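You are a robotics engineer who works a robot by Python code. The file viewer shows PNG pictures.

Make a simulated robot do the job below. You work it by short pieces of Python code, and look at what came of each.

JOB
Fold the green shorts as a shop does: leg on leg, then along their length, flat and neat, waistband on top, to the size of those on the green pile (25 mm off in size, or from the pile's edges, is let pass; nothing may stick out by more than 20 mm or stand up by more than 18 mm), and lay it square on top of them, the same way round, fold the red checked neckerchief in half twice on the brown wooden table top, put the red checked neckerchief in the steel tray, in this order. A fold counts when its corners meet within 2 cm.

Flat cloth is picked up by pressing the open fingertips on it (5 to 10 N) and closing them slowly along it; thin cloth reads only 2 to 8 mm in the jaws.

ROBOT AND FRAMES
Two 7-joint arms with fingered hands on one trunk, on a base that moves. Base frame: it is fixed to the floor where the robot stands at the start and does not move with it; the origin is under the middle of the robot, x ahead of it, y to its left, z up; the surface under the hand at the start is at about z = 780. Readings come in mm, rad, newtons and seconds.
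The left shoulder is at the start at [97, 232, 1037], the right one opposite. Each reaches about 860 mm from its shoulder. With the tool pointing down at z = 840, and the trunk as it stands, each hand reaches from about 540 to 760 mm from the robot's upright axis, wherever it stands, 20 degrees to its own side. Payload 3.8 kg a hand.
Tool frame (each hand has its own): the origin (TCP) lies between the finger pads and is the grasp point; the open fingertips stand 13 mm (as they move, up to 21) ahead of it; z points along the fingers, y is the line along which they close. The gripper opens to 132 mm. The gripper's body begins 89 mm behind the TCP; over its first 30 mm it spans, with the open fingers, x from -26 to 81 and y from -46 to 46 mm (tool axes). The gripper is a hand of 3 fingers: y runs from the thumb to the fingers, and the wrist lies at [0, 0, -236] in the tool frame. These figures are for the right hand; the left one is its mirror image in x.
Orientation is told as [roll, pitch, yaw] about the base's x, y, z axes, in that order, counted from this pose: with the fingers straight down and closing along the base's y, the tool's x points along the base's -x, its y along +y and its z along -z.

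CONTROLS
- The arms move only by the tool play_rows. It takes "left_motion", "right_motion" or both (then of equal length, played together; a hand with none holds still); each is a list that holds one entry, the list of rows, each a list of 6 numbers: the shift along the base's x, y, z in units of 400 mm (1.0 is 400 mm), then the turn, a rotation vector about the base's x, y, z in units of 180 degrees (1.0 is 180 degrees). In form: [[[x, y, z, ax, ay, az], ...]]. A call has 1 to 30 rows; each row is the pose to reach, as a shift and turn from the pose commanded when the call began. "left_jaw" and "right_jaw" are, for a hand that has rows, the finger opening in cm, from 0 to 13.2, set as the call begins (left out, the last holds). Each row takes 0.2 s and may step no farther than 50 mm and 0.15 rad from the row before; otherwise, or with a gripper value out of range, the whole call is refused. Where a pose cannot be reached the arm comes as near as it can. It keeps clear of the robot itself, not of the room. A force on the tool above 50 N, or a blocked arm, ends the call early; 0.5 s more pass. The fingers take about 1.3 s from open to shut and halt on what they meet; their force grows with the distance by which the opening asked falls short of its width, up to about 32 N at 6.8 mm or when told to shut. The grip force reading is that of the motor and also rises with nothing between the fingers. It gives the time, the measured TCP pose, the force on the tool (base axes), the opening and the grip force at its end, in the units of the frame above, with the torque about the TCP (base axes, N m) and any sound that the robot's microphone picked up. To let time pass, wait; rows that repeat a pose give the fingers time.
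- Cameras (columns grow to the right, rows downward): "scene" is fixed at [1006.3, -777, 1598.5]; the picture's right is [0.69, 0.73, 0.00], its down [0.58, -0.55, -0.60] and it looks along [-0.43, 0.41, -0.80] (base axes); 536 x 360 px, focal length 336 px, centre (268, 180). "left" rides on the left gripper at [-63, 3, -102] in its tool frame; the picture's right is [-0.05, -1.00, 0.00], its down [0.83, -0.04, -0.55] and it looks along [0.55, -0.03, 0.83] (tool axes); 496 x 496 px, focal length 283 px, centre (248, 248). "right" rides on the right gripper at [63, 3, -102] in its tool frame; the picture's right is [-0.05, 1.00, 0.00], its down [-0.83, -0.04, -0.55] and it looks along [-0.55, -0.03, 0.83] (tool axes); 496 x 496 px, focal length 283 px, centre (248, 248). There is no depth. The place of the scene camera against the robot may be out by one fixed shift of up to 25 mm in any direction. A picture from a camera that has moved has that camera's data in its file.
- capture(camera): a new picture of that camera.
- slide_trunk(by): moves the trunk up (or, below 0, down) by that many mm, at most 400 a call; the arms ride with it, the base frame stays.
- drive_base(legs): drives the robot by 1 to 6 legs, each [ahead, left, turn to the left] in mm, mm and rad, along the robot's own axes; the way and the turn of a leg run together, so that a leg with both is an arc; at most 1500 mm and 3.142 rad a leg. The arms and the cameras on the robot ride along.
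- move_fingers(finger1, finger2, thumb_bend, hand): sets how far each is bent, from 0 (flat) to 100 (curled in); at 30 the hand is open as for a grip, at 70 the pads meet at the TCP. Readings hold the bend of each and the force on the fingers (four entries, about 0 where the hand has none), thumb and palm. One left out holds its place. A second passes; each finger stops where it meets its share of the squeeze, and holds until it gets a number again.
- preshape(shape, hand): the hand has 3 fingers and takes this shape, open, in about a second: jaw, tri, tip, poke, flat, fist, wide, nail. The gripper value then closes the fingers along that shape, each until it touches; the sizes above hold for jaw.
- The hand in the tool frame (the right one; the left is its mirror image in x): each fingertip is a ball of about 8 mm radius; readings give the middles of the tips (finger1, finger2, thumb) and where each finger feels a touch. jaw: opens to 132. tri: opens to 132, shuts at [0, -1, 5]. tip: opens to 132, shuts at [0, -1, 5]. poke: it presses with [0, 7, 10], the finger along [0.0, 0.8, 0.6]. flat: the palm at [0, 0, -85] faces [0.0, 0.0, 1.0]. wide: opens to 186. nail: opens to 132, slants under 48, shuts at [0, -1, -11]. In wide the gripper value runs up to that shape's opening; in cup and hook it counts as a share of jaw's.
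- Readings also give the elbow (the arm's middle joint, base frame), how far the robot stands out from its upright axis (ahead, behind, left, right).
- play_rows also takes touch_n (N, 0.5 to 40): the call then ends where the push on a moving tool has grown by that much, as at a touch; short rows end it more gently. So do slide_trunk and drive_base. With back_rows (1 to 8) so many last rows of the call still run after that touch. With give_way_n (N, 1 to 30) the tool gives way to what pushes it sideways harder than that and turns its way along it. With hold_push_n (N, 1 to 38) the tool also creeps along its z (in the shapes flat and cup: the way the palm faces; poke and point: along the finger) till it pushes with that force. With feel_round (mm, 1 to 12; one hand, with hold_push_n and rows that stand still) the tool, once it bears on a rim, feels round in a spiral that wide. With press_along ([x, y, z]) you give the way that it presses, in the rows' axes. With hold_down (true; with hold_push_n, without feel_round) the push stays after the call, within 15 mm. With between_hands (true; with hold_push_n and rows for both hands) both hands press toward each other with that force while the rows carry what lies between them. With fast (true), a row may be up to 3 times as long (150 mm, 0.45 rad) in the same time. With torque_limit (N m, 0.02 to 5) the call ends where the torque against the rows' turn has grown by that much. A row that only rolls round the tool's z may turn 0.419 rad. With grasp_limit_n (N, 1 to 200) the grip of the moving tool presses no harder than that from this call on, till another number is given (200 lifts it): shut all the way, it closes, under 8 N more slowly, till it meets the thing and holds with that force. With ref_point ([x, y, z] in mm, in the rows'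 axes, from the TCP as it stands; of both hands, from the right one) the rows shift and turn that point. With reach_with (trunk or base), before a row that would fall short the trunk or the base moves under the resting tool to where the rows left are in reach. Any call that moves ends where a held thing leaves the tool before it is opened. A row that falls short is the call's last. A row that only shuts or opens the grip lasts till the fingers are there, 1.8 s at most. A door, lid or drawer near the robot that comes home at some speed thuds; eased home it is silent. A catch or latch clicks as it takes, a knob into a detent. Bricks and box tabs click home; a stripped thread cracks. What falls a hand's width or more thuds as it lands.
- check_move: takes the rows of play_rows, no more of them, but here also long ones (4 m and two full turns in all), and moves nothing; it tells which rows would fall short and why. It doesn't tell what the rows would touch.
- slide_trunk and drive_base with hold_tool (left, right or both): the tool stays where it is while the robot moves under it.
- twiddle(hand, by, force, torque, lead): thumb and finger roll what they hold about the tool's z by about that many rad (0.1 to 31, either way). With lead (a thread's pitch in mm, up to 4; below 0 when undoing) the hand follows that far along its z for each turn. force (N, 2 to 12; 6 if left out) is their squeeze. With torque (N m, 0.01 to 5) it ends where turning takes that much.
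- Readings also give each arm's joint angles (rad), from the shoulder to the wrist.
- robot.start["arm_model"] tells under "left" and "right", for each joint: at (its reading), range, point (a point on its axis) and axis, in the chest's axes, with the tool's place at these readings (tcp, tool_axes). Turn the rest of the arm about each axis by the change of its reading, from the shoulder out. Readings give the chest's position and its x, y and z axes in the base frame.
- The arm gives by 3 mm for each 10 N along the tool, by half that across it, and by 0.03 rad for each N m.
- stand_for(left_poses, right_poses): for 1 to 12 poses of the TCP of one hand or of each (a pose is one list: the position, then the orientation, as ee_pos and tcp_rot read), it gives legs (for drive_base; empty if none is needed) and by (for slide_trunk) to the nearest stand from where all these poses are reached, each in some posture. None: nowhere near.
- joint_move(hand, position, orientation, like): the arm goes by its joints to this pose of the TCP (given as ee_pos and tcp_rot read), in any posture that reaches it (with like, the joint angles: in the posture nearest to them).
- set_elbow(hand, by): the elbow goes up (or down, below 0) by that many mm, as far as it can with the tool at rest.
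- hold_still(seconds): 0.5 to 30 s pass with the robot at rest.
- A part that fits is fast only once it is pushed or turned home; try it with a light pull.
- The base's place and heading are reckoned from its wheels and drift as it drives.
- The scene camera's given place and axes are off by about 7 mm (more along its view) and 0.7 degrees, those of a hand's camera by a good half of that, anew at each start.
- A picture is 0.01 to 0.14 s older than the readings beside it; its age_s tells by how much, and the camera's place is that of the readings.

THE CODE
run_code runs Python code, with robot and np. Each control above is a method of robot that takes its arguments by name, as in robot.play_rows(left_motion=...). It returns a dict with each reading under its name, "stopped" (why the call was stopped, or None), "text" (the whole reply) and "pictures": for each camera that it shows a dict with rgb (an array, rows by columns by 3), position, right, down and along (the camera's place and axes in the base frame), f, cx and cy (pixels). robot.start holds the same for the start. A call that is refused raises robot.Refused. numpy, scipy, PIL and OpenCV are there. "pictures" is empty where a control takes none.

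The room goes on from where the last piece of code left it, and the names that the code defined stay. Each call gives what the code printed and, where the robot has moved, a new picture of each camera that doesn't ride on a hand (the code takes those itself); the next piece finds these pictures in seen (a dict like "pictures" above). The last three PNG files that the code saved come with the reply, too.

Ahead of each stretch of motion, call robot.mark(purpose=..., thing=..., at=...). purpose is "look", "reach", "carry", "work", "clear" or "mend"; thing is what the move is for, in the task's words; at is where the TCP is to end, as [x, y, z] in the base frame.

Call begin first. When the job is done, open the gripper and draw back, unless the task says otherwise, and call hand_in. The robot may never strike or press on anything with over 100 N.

Request:
begin()

```text
The code runs in /workdir/runs/start0.
t: 0.0
left_ee_pos: [460.3, -80.9, 979.4]
left_tcp_rot: [0.0, 0.004, 0.0]
left_wrist_force: [0.0, 0.0, 0.0]
left_moment: [0.0, 0.0, 0.0]
left_opening: 132.0
left_finger_force: 0.0
left_shape: jaw
left_bend: [30.0, 30.0, 30.0]
left_finger forces: [0.0, 0.0, 0.0, 0.0, 0.1, 0.0]
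left_fingertips: [[-11.5, 74.5, 4.5], [11.7, 73.7, 5.0], [-0.3, -75.3, 4.4]]
left_joint angles: [2.393, 0.52, -1.173, 1.403, -1.292, 1.805, -0.101]
left_elbow: [403.0, 202.0, 1138.8]
right_ee_pos: [330.0, -338.5, 1080.6]
right_tcp_rot: [-0.004, 0.005, -0.005]
right_wrist_force: [0.0, 0.0, 0.0]
right_moment: [0.0, 0.0, 0.0]
right_opening: 132.0
right_finger_force: 0.0
right_shape: jaw
right_bend: [30.0, 30.0, 30.0]
right_finger forces: [0.1, 0.0, 0.1, 0.0, 0.0, 0.0]
right_fingertips: [[11.8, 74.3, 5.1], [-12.1, 74.2, 4.8], [0.3, -74.9, 3.8]]
right_joint angles: [0.944, 2.187, 0.267, 1.93, 2.381, -1.918, -0.833]
right_elbow: [114.9, -505.0, 1196.9]
trunk travel left (down, up): [-325.0, 157.0]
robot x, y, heading: [0.5, -1.1, 0.001]
stands out: [540.0, 280.0, 300.0, 580.0]
chest position: [51.1, 0.2, 1025.1]
chest axes: [[0.8578, 0.0, -0.514], [0.0, 1.0, 0.0], [0.514, 0.0, 0.8578]]
at 0 s; pictures: scene
```

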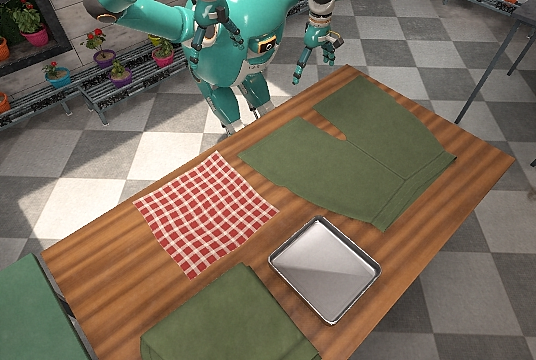

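```python
from PIL import Image
import json
print(robot.start.keys())
print(robot.start['text'])
print(robot.start['arm_model'])
P={}
for c in ['scene','left','right']:
    r=robot.capture(camera=c)
    p=r['pictures'][c]; P[c]=p
    print(c,{k:v for k,v in p.items() if k!='rgb'})
    im=Image.fromarray(p['rgb'])
    s=3 if c=='scene' else 2
    im.resize((im.width*s,im.height*s),Image.LANCZOS).save(f'{c}0.png')
```

```text
dict_keys(['stopped', 'text', 't', 'left_ee_pos', 'left_tcp_rot', 'left_wrist_force', 'left_moment', 'left_opening', 'left_finger_force', 'left_shape', 'left_bend', 'left_finger forces', 'left_fingertips', 'left_joint angles', 'left_elbow', 'right_ee_pos', 'right_tcp_rot', 'right_wrist_force', 'right_moment', 'right_opening', 'right_finger_force', 'right_shape', 'right_bend', 'right_finger forces', 'right_fingertips', 'right_joint angles', 'right_elbow', 'trunk travel left (down, up)', 'robot x, y, heading', 'stands out', 'chest position', 'chest axes', 'pictures', 'arm_model'])
t: 0.0
left_ee_pos: [460.3, -80.9, 979.4]
left_tcp_rot: [0.0, 0.004, 0.0]
left_wrist_force: [0.0, 0.0, 0.0]
left_moment: [0.0, 0.0, 0.0]
left_opening: 132.0
left_finger_force: 0.0
left_shape: jaw
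left_bend: [30.0, 30.0, 30.0]
left_finger forces: [0.0, 0.0, 0.0, 0.0, 0.1, 0.0]
left_fingertips: [[-11.5, 74.5, 4.5], [11.7, 73.7, 5.0], [-0.3, -75.3, 4.4]]
left_joint angles: [2.393, 0.52, -1.173, 1.403, -1.292, 1.805, -0.101]
left_elbow: [403.0, 202.0, 1138.8]
right_ee_pos: [330.0, -338.5, 1080.6]
right_tcp_rot: [-0.004, 0.005, -0.005]
right_wrist_force: [0.0, 0.0, 0.0]
right_moment: [0.0, 0.0, 0.0]
right_opening: 132.0
right_finger_force: 0.0
right_shape: jaw
right_bend: [30.0, 30.0, 30.0]
right_finger forces: [0.1, 0.0, 0.1, 0.0, 0.0, 0.0]
right_fingertips: [[11.8, 74.3, 5.1], [-12.1, 74.2, 4.8], [0.3, -74.9, 3.8]]
right_joint angles: [0.944, 2.187, 0.267, 1.93, 2.381, -1.918, -0.833]
right_elbow: [114.9, -505.0, 1196.9]
trunk travel left (down, up): [-325.0, 157.0]
robot x, y, heading: [0.5, -1.1, 0.001]
stands out: [540.0, 280.0, 300.0, 580.0]
chest position: [51.1, 0.2, 1025.1]
chest axes: [[0.8578, 0.0, -0.514], [0.0, 1.0, 0.0], [0.514, 0.0, 0.8578]]
{'left': {'at': [2.39354, 0.51993, -1.17286, 1.4029, -1.29172, 1.8045, -0.10175], 'range': [[-1.15192, 2.96706], [-0.40143, 2.56563], [-2.56563, 2.56563], [0.03491, 2.51327], [-2.86234, 2.86234], [-2.00713, 2.00713], [-3.00197, 3.00197]], 'point': [[20.0, 173.9, 0.0], [33.9, 232.5, 33.8], [98.1, 232.2, 106.1], [243.5, 202.5, 278.7], [260.3, 115.1, 323.6], [253.4, -80.7, 374.2], [281.6, -80.8, 327.0]], 'axis': [[0.0, -0.9553, -0.2955], [-0.733, -0.201, 0.6498], [-0.6638, 0.003, -0.7479], [0.7333, -0.1943, -0.6516], [0.0343, 0.9676, -0.25], [0.8548, 0.1012, 0.509], [-0.5117, 0.0008, 0.8592]], 'slides': [False, False, False, False, False, False, False], 'tcp': [374.3, -80.9, 171.2], 'tool_axes': [[-0.8592, 0.0003, -0.5117], [0.0007, 1.0, -0.0005], [0.5117, -0.0008, -0.8592]]}, 'right': {'at': [0.94335, 2.18742, 0.26686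, 1.92999, 2.38098, -1.91864, -0.83287], 'range': [[-1.15192, 2.96706], [-0.40143, 2.56563], [-2.56563, 2.56563], [0.03491, 2.51327], [-2.86234, 2.86234], [-2.00713, 2.00713], [-3.00197, 3.00197]], 'point': [[20.0, -173.9, 0.0], [36.5, -240.4, 8.0], [12.1, -323.0, 52.1], [-34.0, -505.3, 180.4], [3.6, -465.2, 263.6], [90.4, -337.7, 394.6], [118.4, -337.8, 347.2]], 'axis': [[0.0, -0.9553, 0.2955], [-0.5871, -0.2392, -0.7734], [-0.2521, -0.8538, 0.4555], [-0.8969, 0.3829, 0.2214], [0.4288, 0.6303, 0.6472], [0.5751, -0.743, 0.3425], [0.5088, -0.0031, -0.8609]], 'slides': [False, False, False, False, False, False, False], 'tcp': [210.7, -338.4, 191.1], 'tool_axes': [[-0.8609, 0.0047, -0.5088], [0.0056, 1.0, -0.0003], [0.5088, -0.0031, -0.8609]]}}
scene {'position': array([1006.3, -777. , 1598.5]), 'right': array([0.6862, 0.7274, 0.    ]), 'down': array([ 0.5831, -0.5501, -0.5979]), 'along': array([-0.4349,  0.4103, -0.8016]), 'f': 335.6, 'cx': 268.0, 'cy': 180.0, 'age_s': 0.049}
left {'position': array([ 523.2,  -77.9, 1081.4]), 'right': array([ 5.150e-02, -9.987e-01,  5.000e-04]), 'down': array([-0.829 , -0.0425,  0.5577]), 'along': array([-0.5569, -0.0292, -0.8301]), 'f': 283.3, 'cx': 248.0, 'cy': 248.0, 'age_s': 0.027}
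right {'position': array([ 268.3, -334.3, 1183. ]), 'right': array([ 0.0566,  0.9984, -0.0034]), 'down': array([ 0.8339, -0.0454,  0.5501]), 'along': array([ 0.549 , -0.034 , -0.8351]), 'f': 283.3, 'cx': 248.0, 'cy': 248.0, 'age_s': 0.022}
at 0 s; pictures: scene0.png, left0.png, right0.png
```

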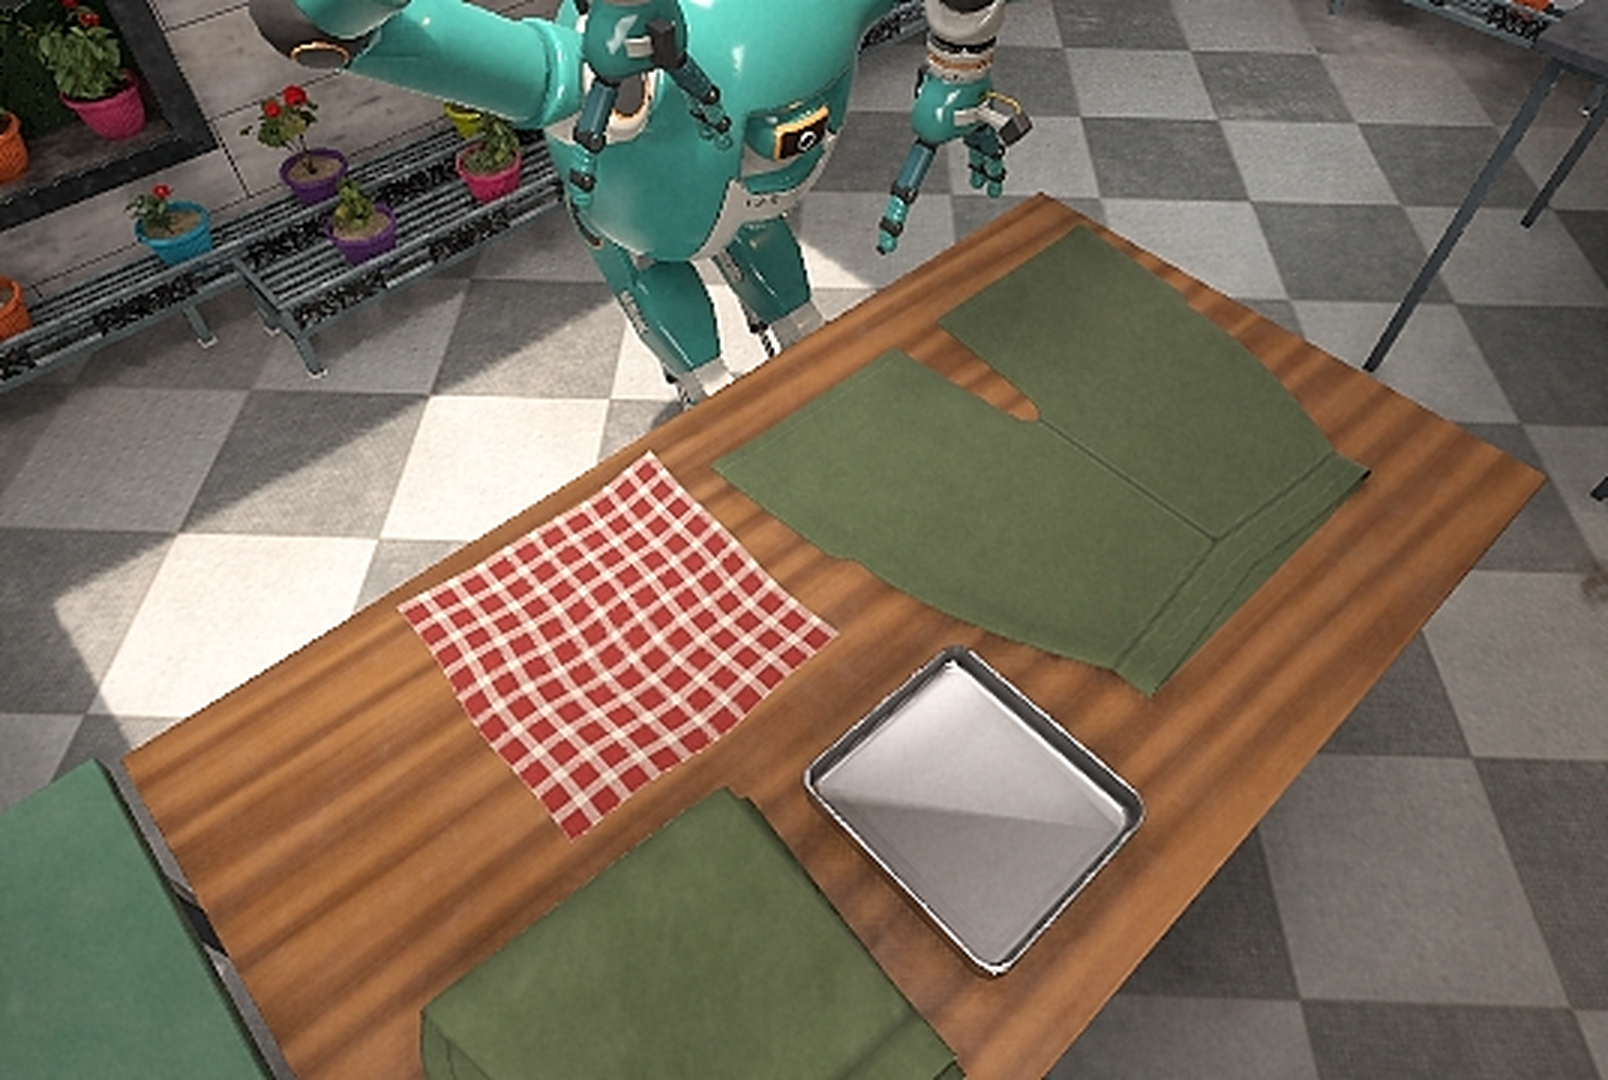

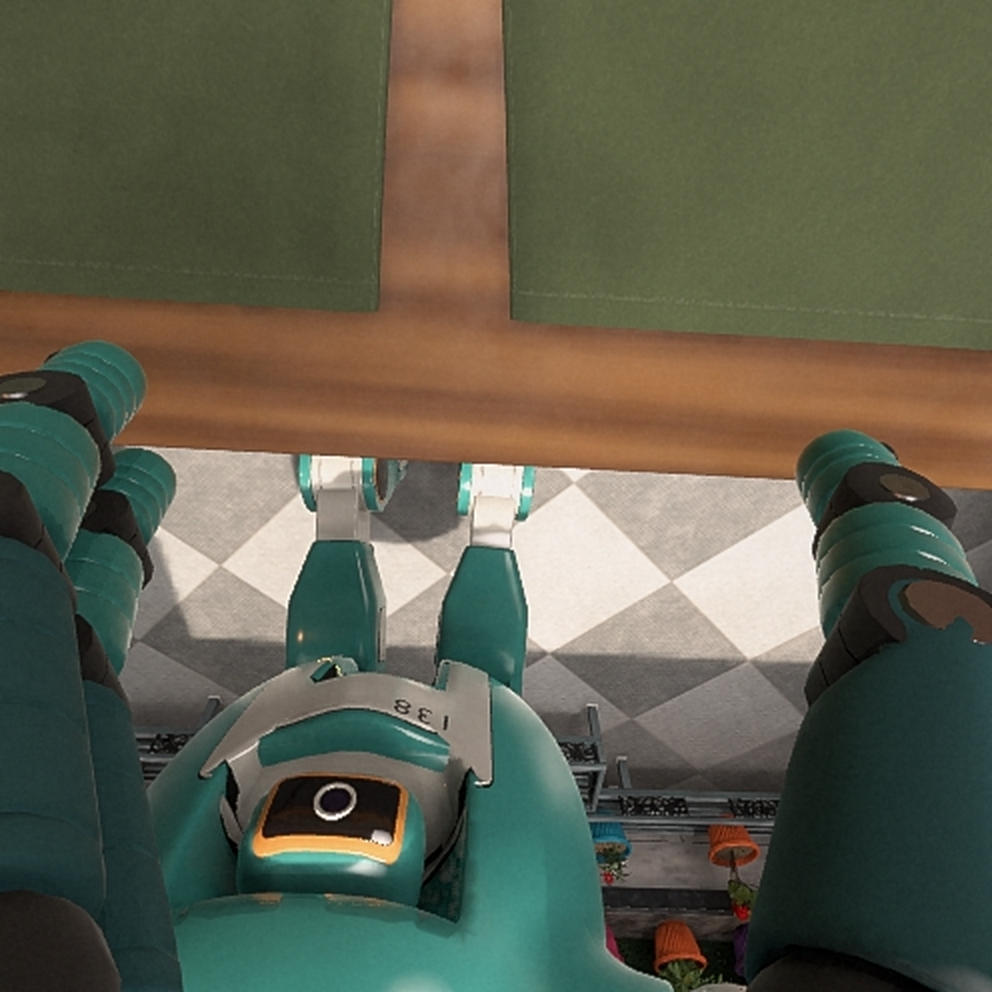

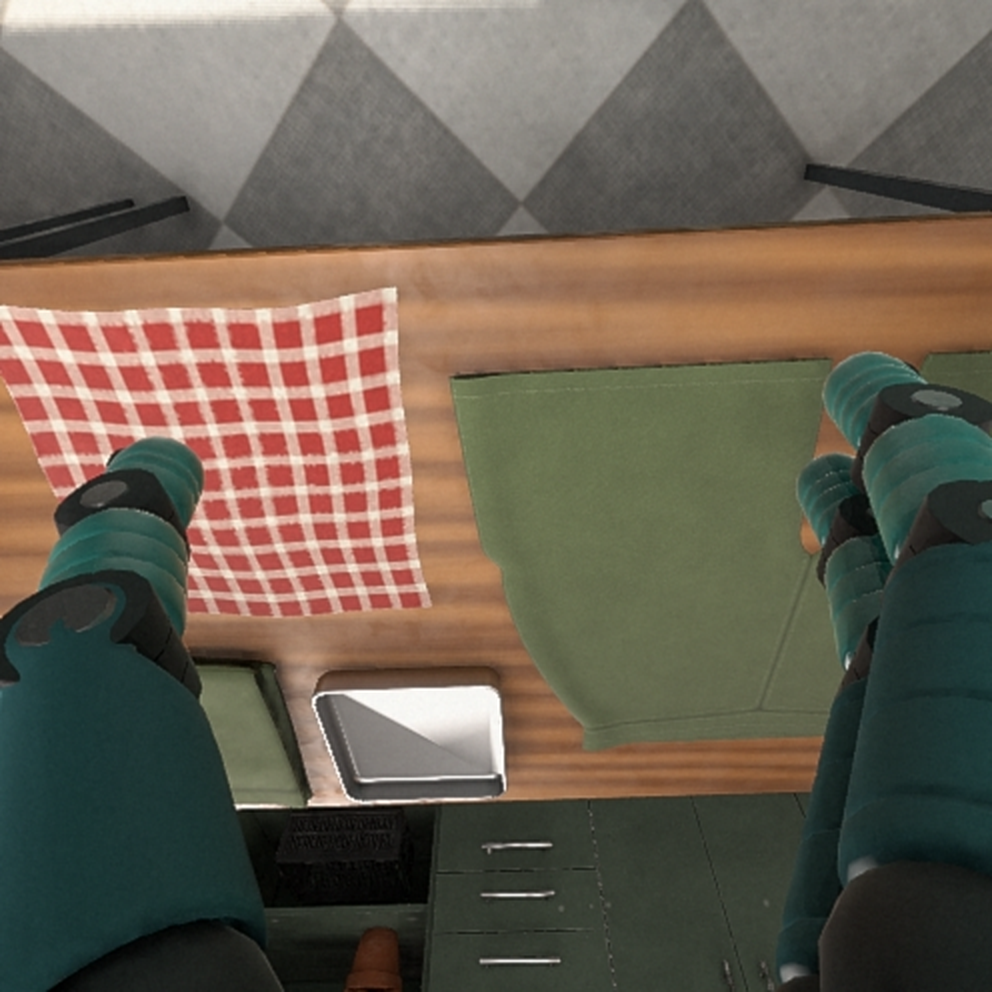

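```python
import cv2
from PIL import ImageDraw
def bp(p,u,v,z=780):
    d=p['along']+p['right']*(u-p['cx'])/p['f']+p['down']*(v-p['cy'])/p['f']
    t=(z-p['position'][2])/d[2]
    return p['position']+t*d
def proj(p,X):
    X=np.asarray(X,float)-p['position']
    zc=X@p['along']
    return np.stack([p['cx']+p['f']*(X@p['right'])/zc,p['cy']+p['f']*(X@p['down'])/zc],-1),zc
def ortho(p,z=780,xr=(250,1150),yr=(-1100,400),s=1.0,grid=100,name=None,off=(0,0,0)):
    # picture: up = +x, left = +y
    H=int((xr[1]-xr[0])*s);W=int((yr[1]-yr[0])*s)
    xs=xr[1]-(np.arange(H)+.5)/s; ys=yr[1]-(np.arange(W)+.5)/s
    X=np.stack(list(np.meshgrid(xs,ys,indexing='ij'))+[np.full((H,W),z)],-1)-np.array(off)
    uv,zc=proj(p,X)
    uv[zc<=0]=-100
    o=cv2.remap(p['rgb'],(uv[...,0]-.5).astype('f4'),(uv[...,1]-.5).astype('f4'),cv2.INTER_CUBIC)
    im=Image.fromarray(o)
    if grid:
        d=ImageDraw.Draw(im,'RGBA')
        for x in range(int(np.ceil(xr[0]/grid))*grid,xr[1]+1,grid):
            r=(xr[1]-x)*s; d.line([(0,r),(W,r)],fill=(0,255,255,70)); d.text((2,r+1),str(x),fill=(255,255,0))
        for y in range(int(np.ceil(yr[0]/grid))*grid,yr[1]+1,grid):
            c=(yr[1]-y)*s; d.line([(c,0),(c,H)],fill=(0,255,255,70)); d.text((c+2,2),str(y),fill=(255,255,0))
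    if name: im.save(name)
    return im
ortho(P['scene'],name='o1.png')
ortho(P['right'],name='o2.png')
ortho(P['left'],name='o3.png')
```

```text
at 0 s; pictures: o1.png, o2.png, o3.png
```

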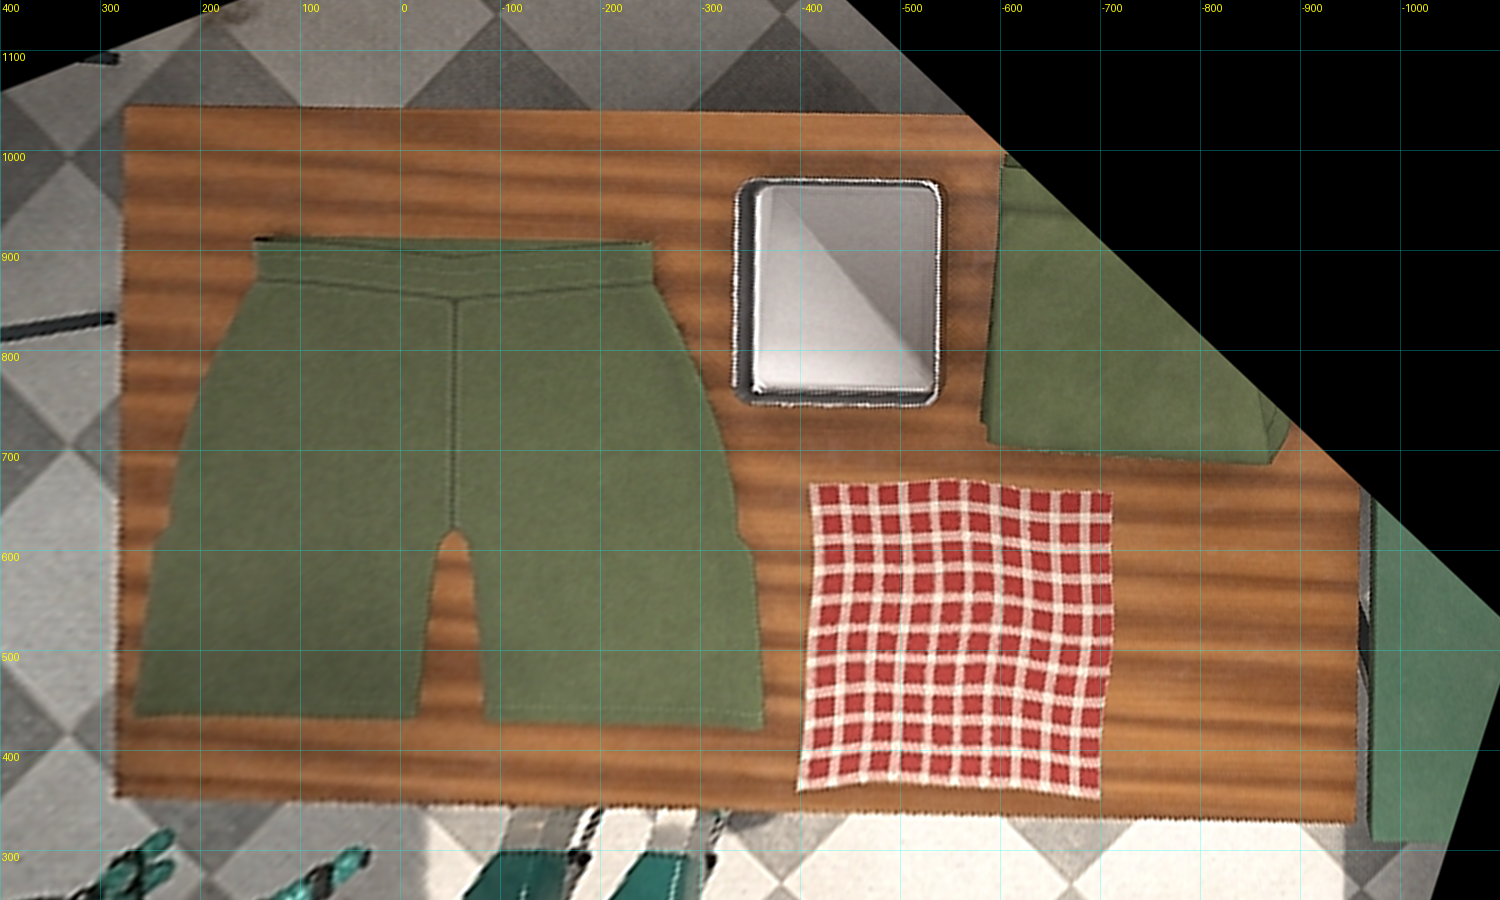

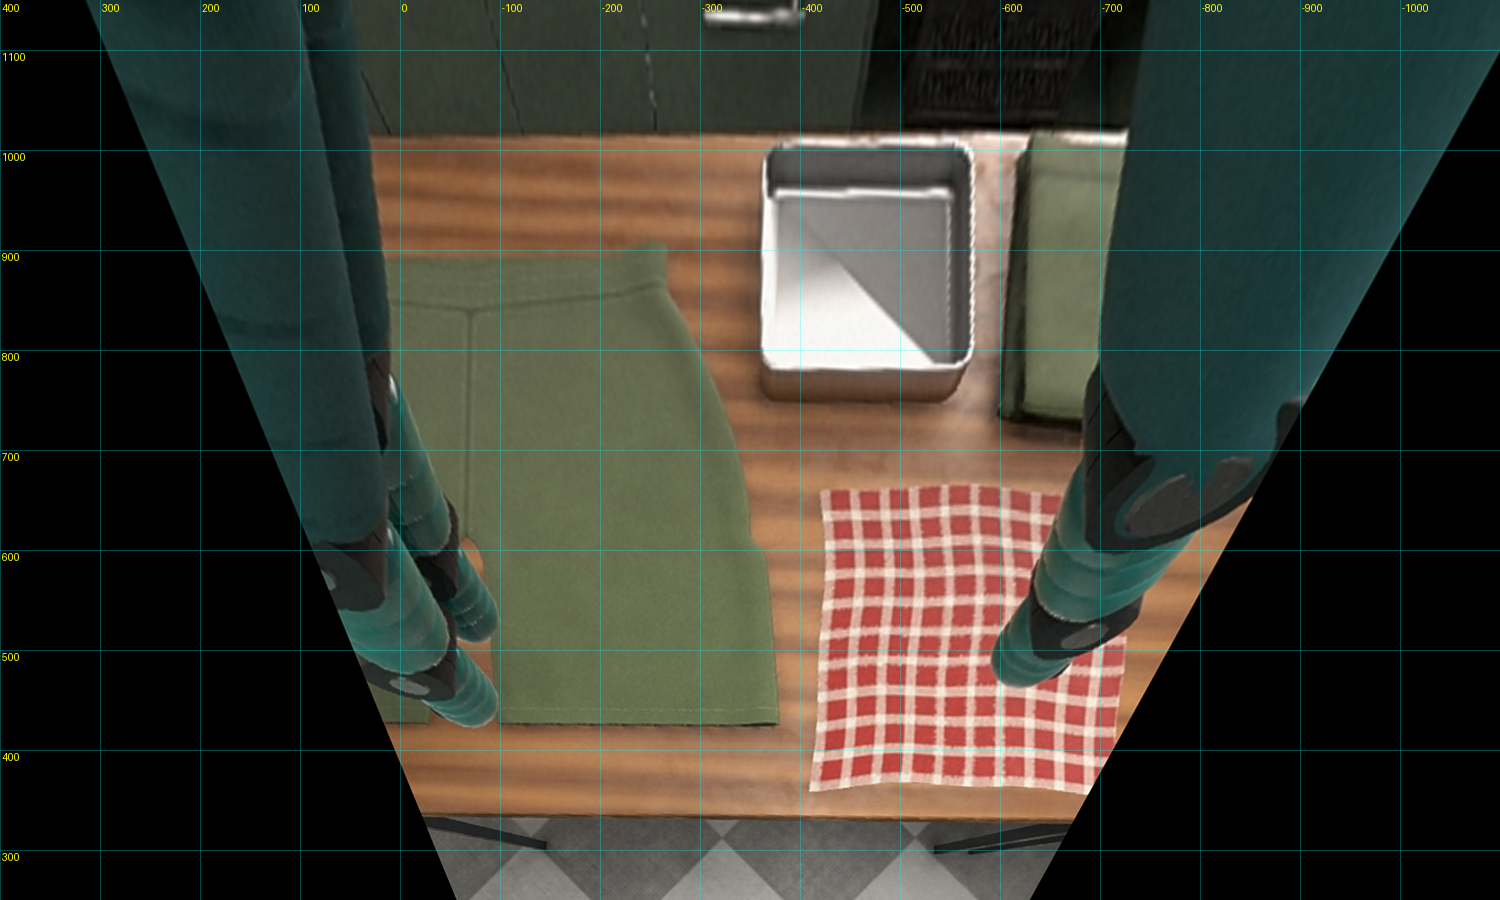

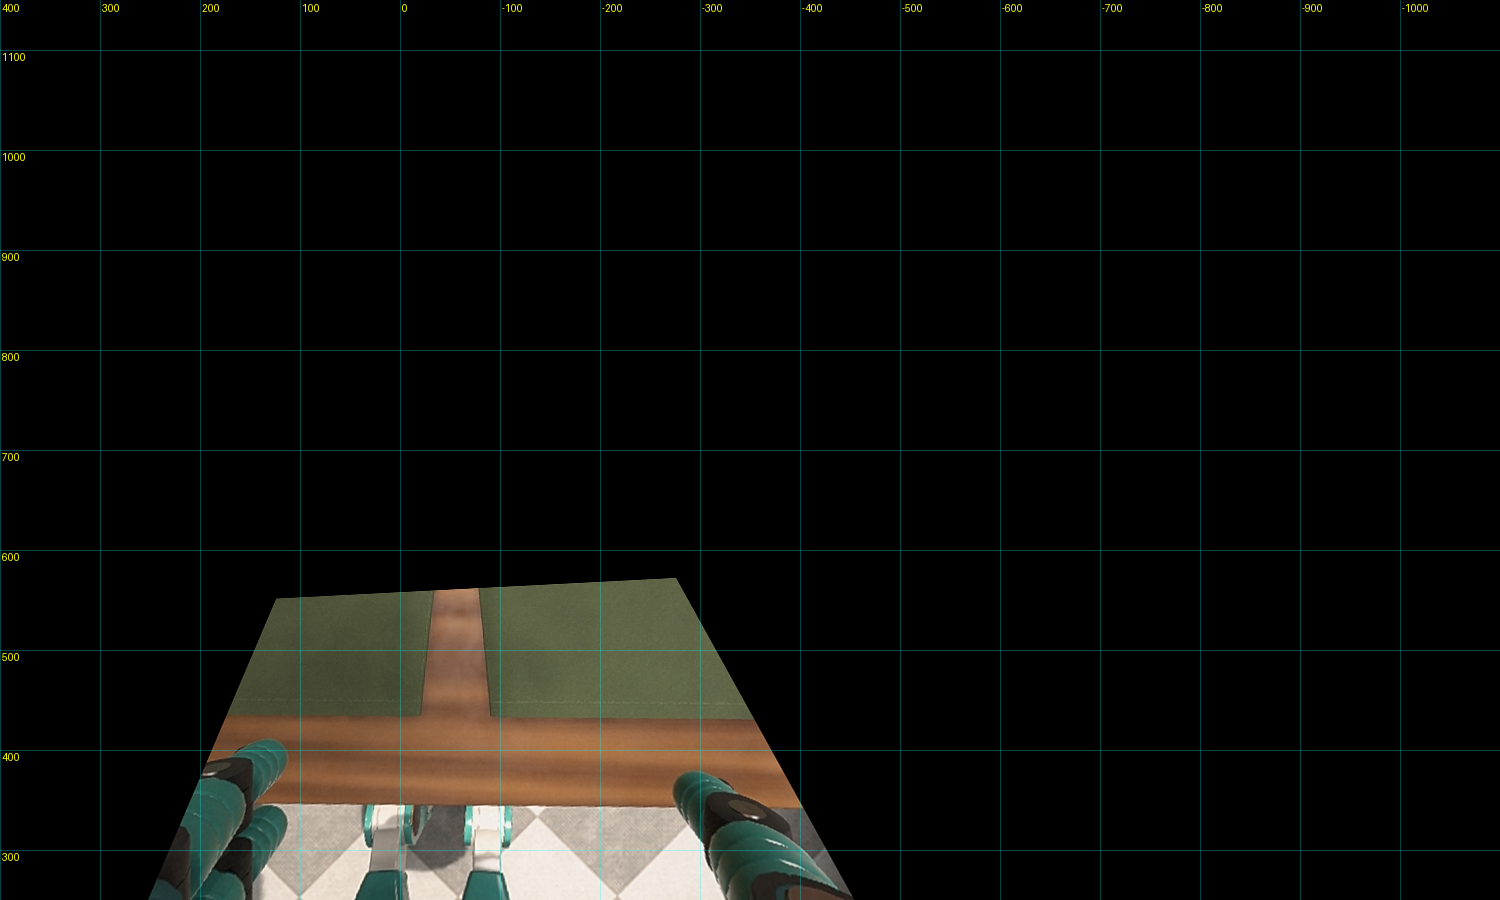

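```python
def crop(p,box,s,name,gain=1.0):
    im=Image.fromarray(np.clip(p['rgb']*gain,0,255).astype('u1')).crop(box)
    im.resize((im.width*s,im.height*s),Image.BICUBIC).save(name)
# average several scene pictures
def avgcap(c,n=6):
    ps=[robot.capture(camera=c)['pictures'][c] for i in range(n)]
    p=dict(ps[0]); p['rgb']=np.mean([q['rgb'].astype(float) for q in ps],0).round().astype('u1'); return p
S0=avgcap('scene')
crop(S0,(120,240,340,360),7,'c1.png',1.5)
crop(S0,(230,60,470,240),6,'c2.png',1.4)
crop(P['right'],(60,300,280,420),7,'c3.png',1.2)
```

```text
at 0 s; pictures: c1.png, c2.png, c3.png
```

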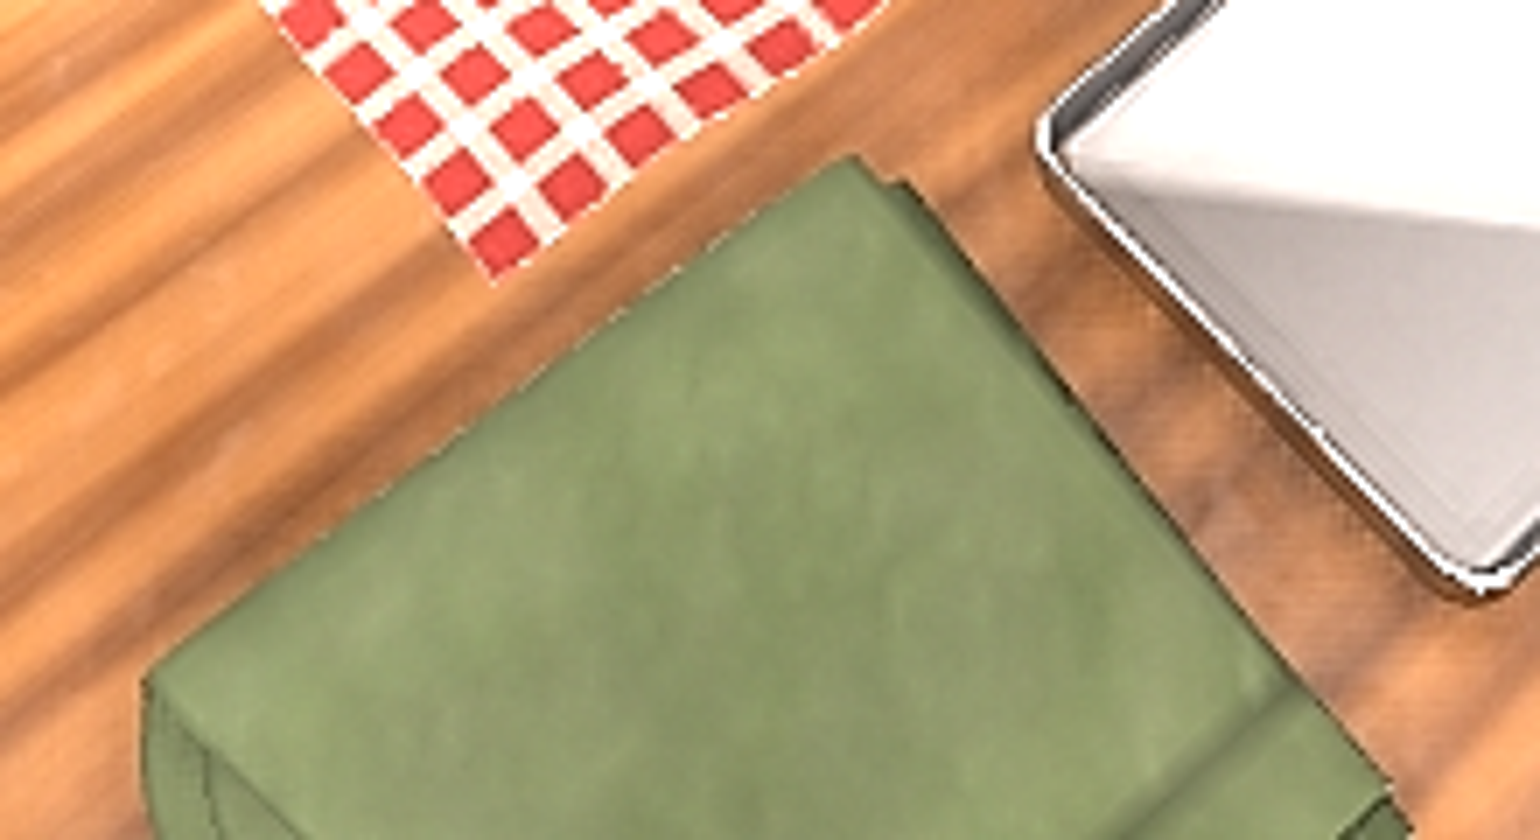

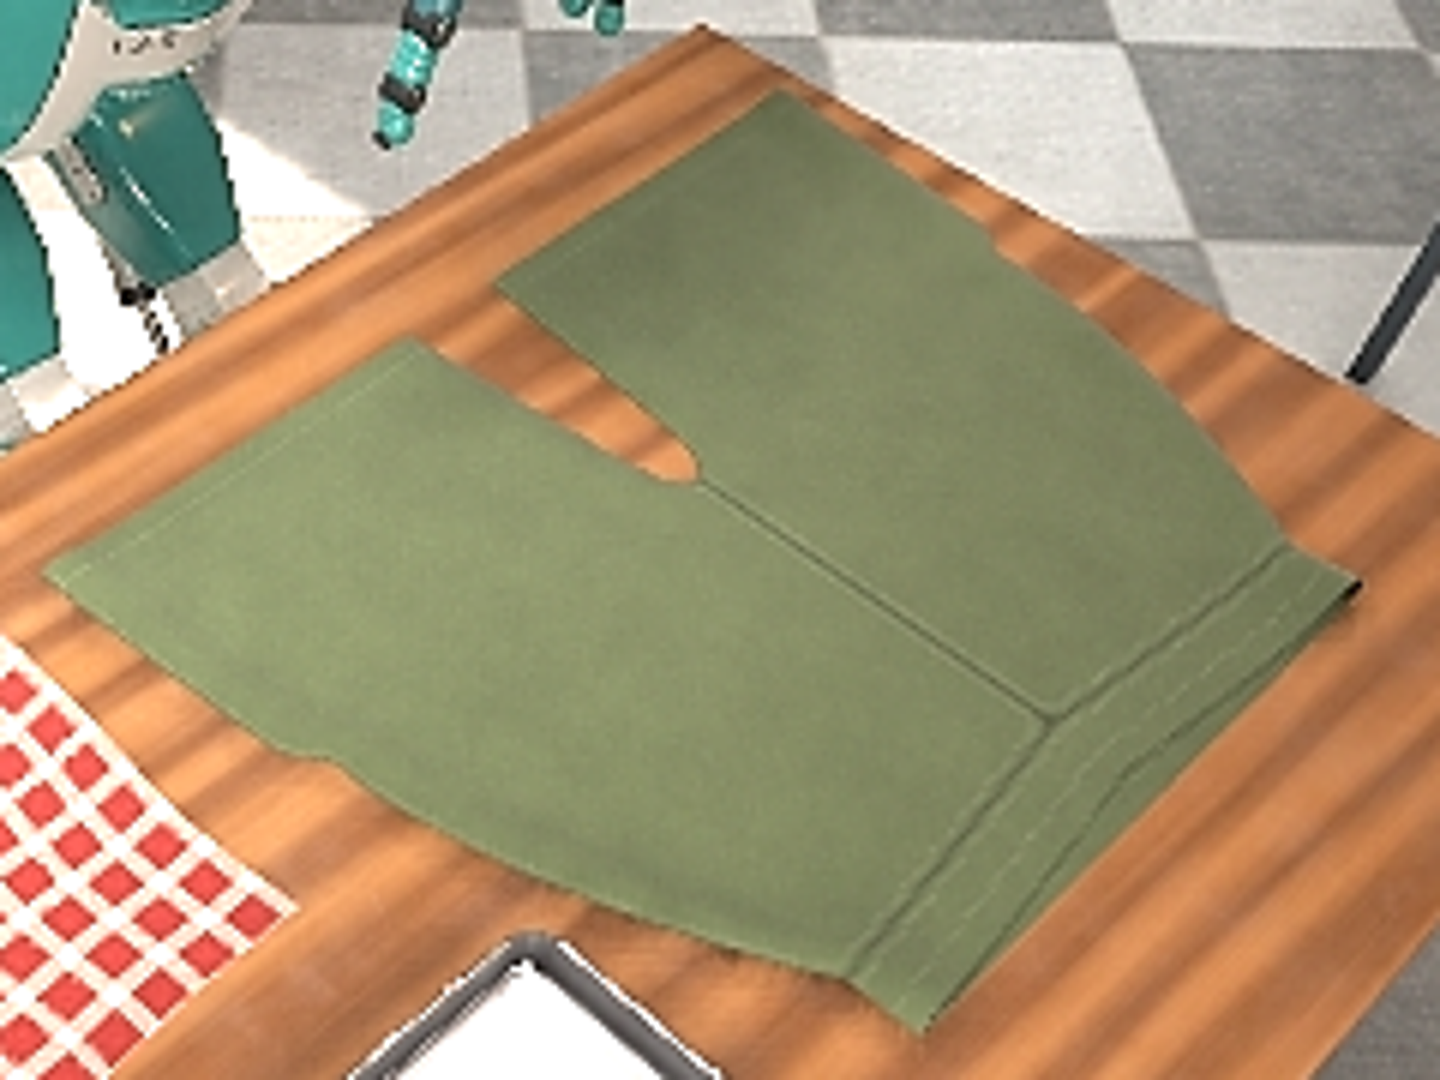

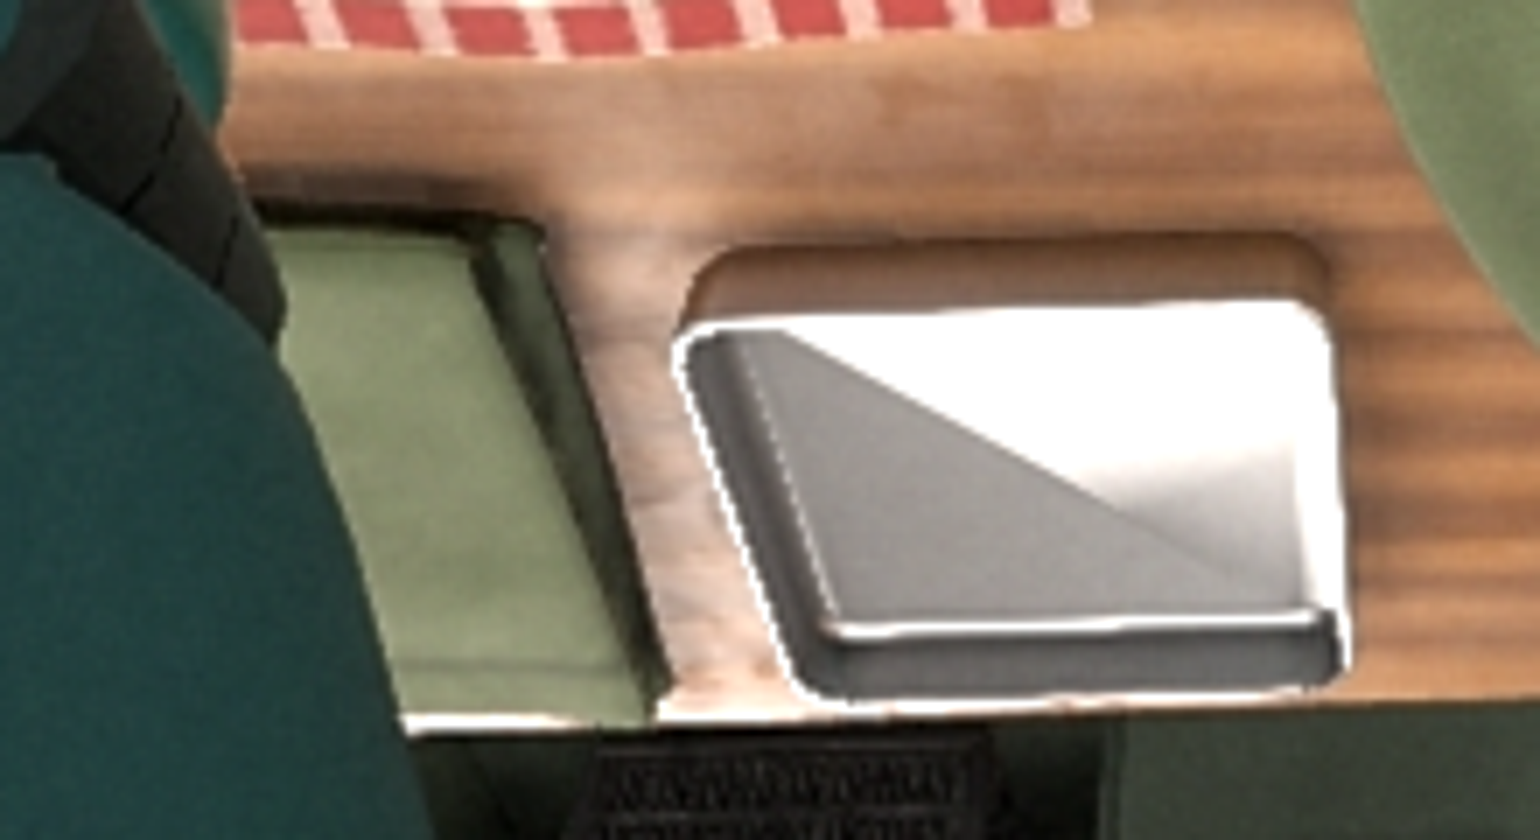

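```python
def ray(p,u,v):
    d=p['along']+p['right']*(u-p['cx'])/p['f']+p['down']*(v-p['cy'])/p['f']
    return p['position'],d/np.linalg.norm(d)
def tri(*obs):
    A=np.zeros((3,3));b=np.zeros(3);rs=[]
    for p,u,v in obs:
        o,d=ray(p,u,v);M=np.eye(3)-np.outer(d,d);A+=M;b+=M@o;rs.append((o,M))
    X=np.linalg.solve(A,b)
    return X.round(1),[round(float(np.linalg.norm(M@(X-o))),1) for o,M in rs]
print('belly lens',tri((S0,269,47),(P['left'],166.5,400.5)))
print('hem in L',tri((S0,312.8,107.3),(P['left'],189,155.5)))
print('hem in R',tri((S0,298.3,116),(P['left'],256,160)))
print('hem out R',tri((S0,237,155.7),(P['right'],225.5,189)))
print('neck nl',tri((S0,217,150.3),(P['right'],198.5,144)))
print('neck fl',tri((S0,279.7,211.3),(P['right'],215.5,303)))
print('waist T',tri((S0,405,180),(P['right'],381,354.5)))
print('pile top nl',tri((S0,241.4,262.4),(P['right'],127.1,335)))
print('pile low nl',tri((S0,249,266),(P['right'],137.4,333)))
print('pile waist line',tri((S0,305,338),(P['right'],150,395)))
print('pile waist corner',tri((S0,319,353),(P['right'],153,403)))
print('other table leg',bp(S0,456,123,0))
for nm,l,r in [('start',[[890,135,795,0,0,0]],[[445,250,795,0,0,0]]),
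               ('end',[[890,-245,795,0,0,0]],[[445,-350,795,0,0,0]]),
               ('both',[[890,135,795,0,0,0],[890,-245,795,0,0,0]],[[445,250,795,0,0,0],[445,-350,795,0,0,0]]),
               ('both2',[[445,250,795,0,0,0],[445,-350,795,0,0,0]],[[890,135,795,0,0,0],[890,-245,795,0,0,0]])]:
    try:
        r=robot.stand_for(left_poses=l,right_poses=r); print(nm,r['text'])
    except Exception as e: print(nm,e)
```

```text
belly lens (array([189.6,  -1.3, 905.9]), [1.7, 1.7])
hem in L (array([438.2, -21.3, 787.5]), [1.4, 1.4])
hem in R (array([435.2, -91.1, 786.7]), [0.5, 0.5])
hem out R (array([ 425.8, -372.7,  787.4]), [5.7, 5.7])
neck nl (array([ 360.9, -403.1,  784.8]), [5.8, 5.8])
neck fl (array([ 663.3, -416.1,  779.1]), [6.6, 6.6])
waist T (array([847.7, -58.5, 776.3]), [5.2, 5.2])
pile top nl (array([ 714.3, -599.3,  805.5]), [4.9, 4.9])
pile low nl (array([ 728.9, -587.9,  789. ]), [4.9, 4.9])
pile waist line (array([ 941.7, -611.1,  801.1]), [4.9, 4.9])
pile waist corner (array([ 981.8, -612.2,  800.1]), [6.5, 6.5])
other table leg [ 664.85312368 1303.67579845    0.        ]
start legs: [[750.0, 450.0, 0.0], [0.0, 0.0, -0.262]]
by: 0.0
end legs: [[150.0, -150.0, 0.0], [0.0, 0.0, -1.047]]
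by: 0.0
both legs: None
by: None
both2 legs: None
by: None
at 0 s; pictures: scene
```

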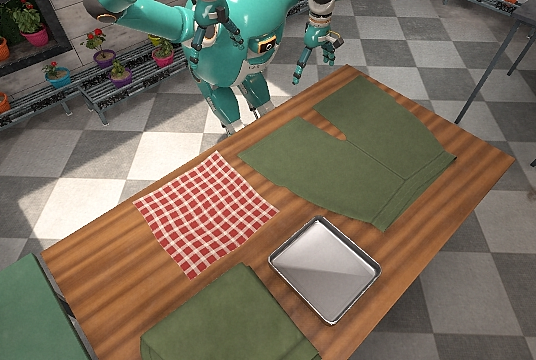

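```python
from scipy.spatial.transform import Rotation as Rot, Slerp
from scipy.optimize import least_squares
R0=np.diag([-1.,1,-1])
def RPY(r,p,y): return Rot.from_euler('xyz',[r,p,y]).as_matrix()@R0
def toRPY(R): return Rot.from_matrix(R@R0.T).as_euler('xyz')
def Rv(v): return Rot.from_rotvec(v).as_matrix()
D=np.pi/180
def ORI(yaw,tx=0,ty=0):
    # yaw about z, then lean about base x, base y (degrees)
    return Rv(np.array([tx,ty,0])*D)@RPY(0,0,yaw*D)
ST=dict(robot.start)
def pose(h,st=None):
    st=st or ST
    return np.array(st[h+'_ee_pos'],float),RPY(*st[h+'_tcp_rot'])
def rows_of(p0,poses):
    return [[*((p-p0[0])/400).tolist(),*(Rot.from_matrix(R@p0[1].T).as_rotvec()/np.pi).tolist()] for p,R in poses]
def virt(ps,stand):
    bx,by,bh=stand; Rz=Rv([0,0,-bh])
    cx,cy,ch=ST['robot x, y, heading']; Rc=Rv([0,0,ch])
    return [(Rc@Rz@(np.array(p,float)-[bx,by,0])+[cx,cy,0],Rc@Rz@R) for p,R in ps]
def chk(L=None,R=None,stand=None):
    kw={}
    for h,ps in (('left',L),('right',R)):
        if ps is not None:
            ps=[(np.array(p,float),r) for p,r in ps]
            if stand is not None: ps=virt(ps,stand)
            kw[h+'_motion']=[rows_of(pose(h),ps)]
    return robot.check_move(**kw)
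for x in [700,760,800,850,900]:
    r=chk(L=[([x,232,800],ORI(-90))]); print(x,r['text'])
print(r.keys())
```

```text
700 every row is in reach
left fingertips at the last pose, as now bent (base frame): [[774.0, 220.0, 795.0], [774.0, 244.0, 795.0], [625.0, 232.0, 796.0]]
760 left hand would fall short: row 1 (row 1: the arm is stretched; short by 63.0 mm and 0.209 rad; no clear posture reaches the last pose from here; it does with the base 100.0 mm ahead and 0.0 to the left; it does with the tool turned by [0.0, -0.524, 0.0] rad about the base axes; with reach_with the robot looks for a place from which the rows are in reach)
left fingertips at the last pose, as now bent (base frame): [[834.0, 220.0, 795.0], [834.0, 244.0, 795.0], [685.0, 232.0, 796.0]]
800 left hand would fall short: row 1 (row 1: the arm is stretched; short by 123.0 mm and 0.384 rad; no clear posture reaches the last pose from here; it does with the base 200.0 mm ahead and 0.0 to the left; with reach_with the robot looks for a place from which the rows are in reach)
left fingertips at the last pose, as now bent (base frame): [[874.0, 220.0, 795.0], [874.0, 244.0, 795.0], [725.0, 232.0, 796.0]]
850 left hand would fall short: row 1 (row 1: the arm is stretched; short by 194.0 mm and 0.576 rad; no clear posture reaches the last pose from here; it does with the base 200.0 mm ahead and 0.0 to the left; with reach_with the robot looks for a place from which the rows are in reach)
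left fingertips at the last pose, as now bent (base frame): [[924.0, 220.0, 795.0], [924.0, 244.0, 795.0], [775.0, 232.0, 796.0]]
900 left hand would fall short: row 1 (row 1: the arm is stretched; short by 260.0 mm and 0.733 rad; no clear posture reaches the last pose from here; it does with the base 300.0 mm ahead and 0.0 to the left; with reach_with the robot looks for a place from which the rows are in reach)
left fingertips at the last pose, as now bent (base frame): [[974.0, 220.0, 795.0], [974.0, 244.0, 795.0], [825.0, 232.0, 796.0]]
dict_keys(['stopped', 'text', 'left hand would fall short', 'left fingertips at the last pose, as now bent (base frame)', 'pictures'])
at 0 s; pictures: scene
```

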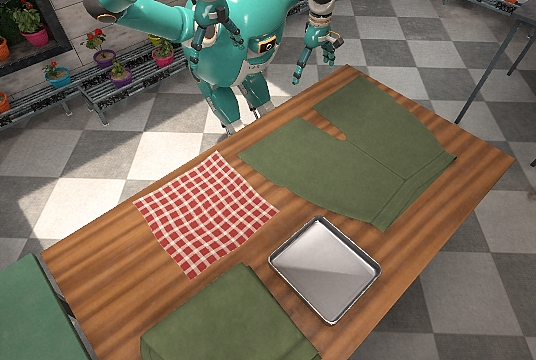

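```python
import time
AM=robot.start['arm_model']
def fk(h,q):
    m=AM[h]; R=np.eye(3); t=np.zeros(3); pts=[]
    for i in range(7):
        a=np.array(m['axis'][i]); p=np.array(m['point'][i])
        pts.append(R@p+t)
        Ri=Rv(a/np.linalg.norm(a)*(q[i]-m['at'][i]))
        t=R@(p-Ri@p)+t; R=R@Ri
    return R@np.array(m['tcp'])+t, R@np.array(m['tool_axes']).T, np.array(pts)
def chest(st=None):
    st=st or ST
    return np.array(st['chest position']),np.array(st['chest axes']).T
cp,cR=chest()
for h in ['left','right']:
    p,R,pts=fk(h,ST[h+'_joint angles']); print(h,cR@p+cp,toRPY(cR@R)); print((pts@cR.T+cp).round())
t=time.time()
for y in [-400,-232,-100,0,100]:
    s=''
    for x in [300,350,400,450,500,550,600,650,700]:
        r=chk(R=[([x,y,900],ORI(-90)),([x,y,800],ORI(-90))])
        s+=' ok ' if 'every row' in r['text'] else ' -- '
    print(y,s)
print(time.time()-t)
r=chk(R=[([350,0,900],ORI(-90)),([350,0,800],ORI(-90))]);print(r['text'])
print(robot.stand_for(left_poses=[[950,-100,795,0,0,-1.57]],right_poses=[[950,-400,795,0,0,-1.57]])['text'])
print(robot.stand_for(left_poses=[[880,-100,795,0,0,-1.57]],right_poses=[[880,-400,795,0,0,-1.57]])['text'])
```

```text
left [460.2510346  -80.47467906 979.30452643] [-4.30342562e-05  2.95419251e-03  6.43566975e-04]
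[[  68.  174. 1015.]
 [  98.  233. 1037.]
 [ 190.  232. 1066.]
 [ 403.  203. 1139.]
 [ 441.  115. 1169.]
 [ 461.  -80. 1216.]
 [ 461.  -81. 1161.]]
right [ 330.17860217 -338.02910735 1080.83672935] [-0.00221092  0.00495195 -0.00414744]
[[  68. -174. 1015.]
 [  87. -240. 1013.]
 [  88. -323. 1064.]
 [ 115. -505. 1197.]
 [ 190. -465. 1249.]
 [ 331. -338. 1317.]
 [ 331. -338. 1262.]]
-400  ok  ok  ok  ok  ok  ok  ok  --  -- 
-232  --  ok  ok  ok  ok  --  --  --  -- 
-100  --  --  --  --  --  --  --  --  -- 
0  --  --  --  --  --  --  --  --  -- 
100  --  --  --  --  --  --  --  --  -- 
7.557007789611816
right hand would fall short: row 1, 2 (row 1: joint 2 at its end (1 is at the shoulder); short by 123.0 mm and 0.489 rad; another posture of the arm reaches the last pose; with reach_with the robot looks for a place from which the rows are in reach)
right fingertips at the last pose, as now bent (base frame): [[424.0, 12.0, 795.0], [424.0, -12.0, 795.0], [275.0, 0.0, 796.0]]
legs: [[1200.0, -225.0, 0.0]]
by: -300.0
legs: [[300.0, -225.0, 0.0]]
by: 100.0
at 0 s; pictures: scene
```

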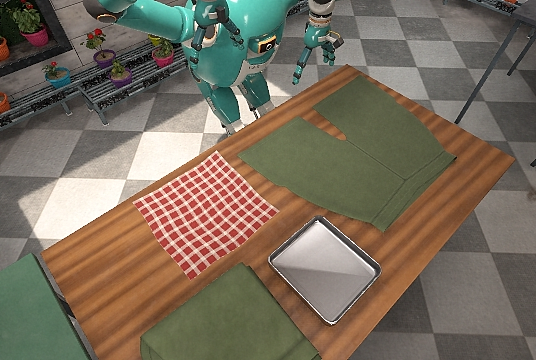

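```python
crop(S0,(170,0,300,150),8,'c1.png',1.3)
crop(P['left'],(60,215,330,496),4,'c2.png',1.3)
print('L leg',tri((S0,790/3,312/3),(P['left'],171,270.5)))
print('R leg',tri((S0,700/3,368/3),(P['left'],246,274)))
```

```text
L leg (array([ 36.5, 105. , 479.2]), [0.9, 0.9])
R leg (array([ 46.1, -97.5, 491.9]), [1.8, 1.8])
at 0 s; pictures: c1.png, c2.png
```

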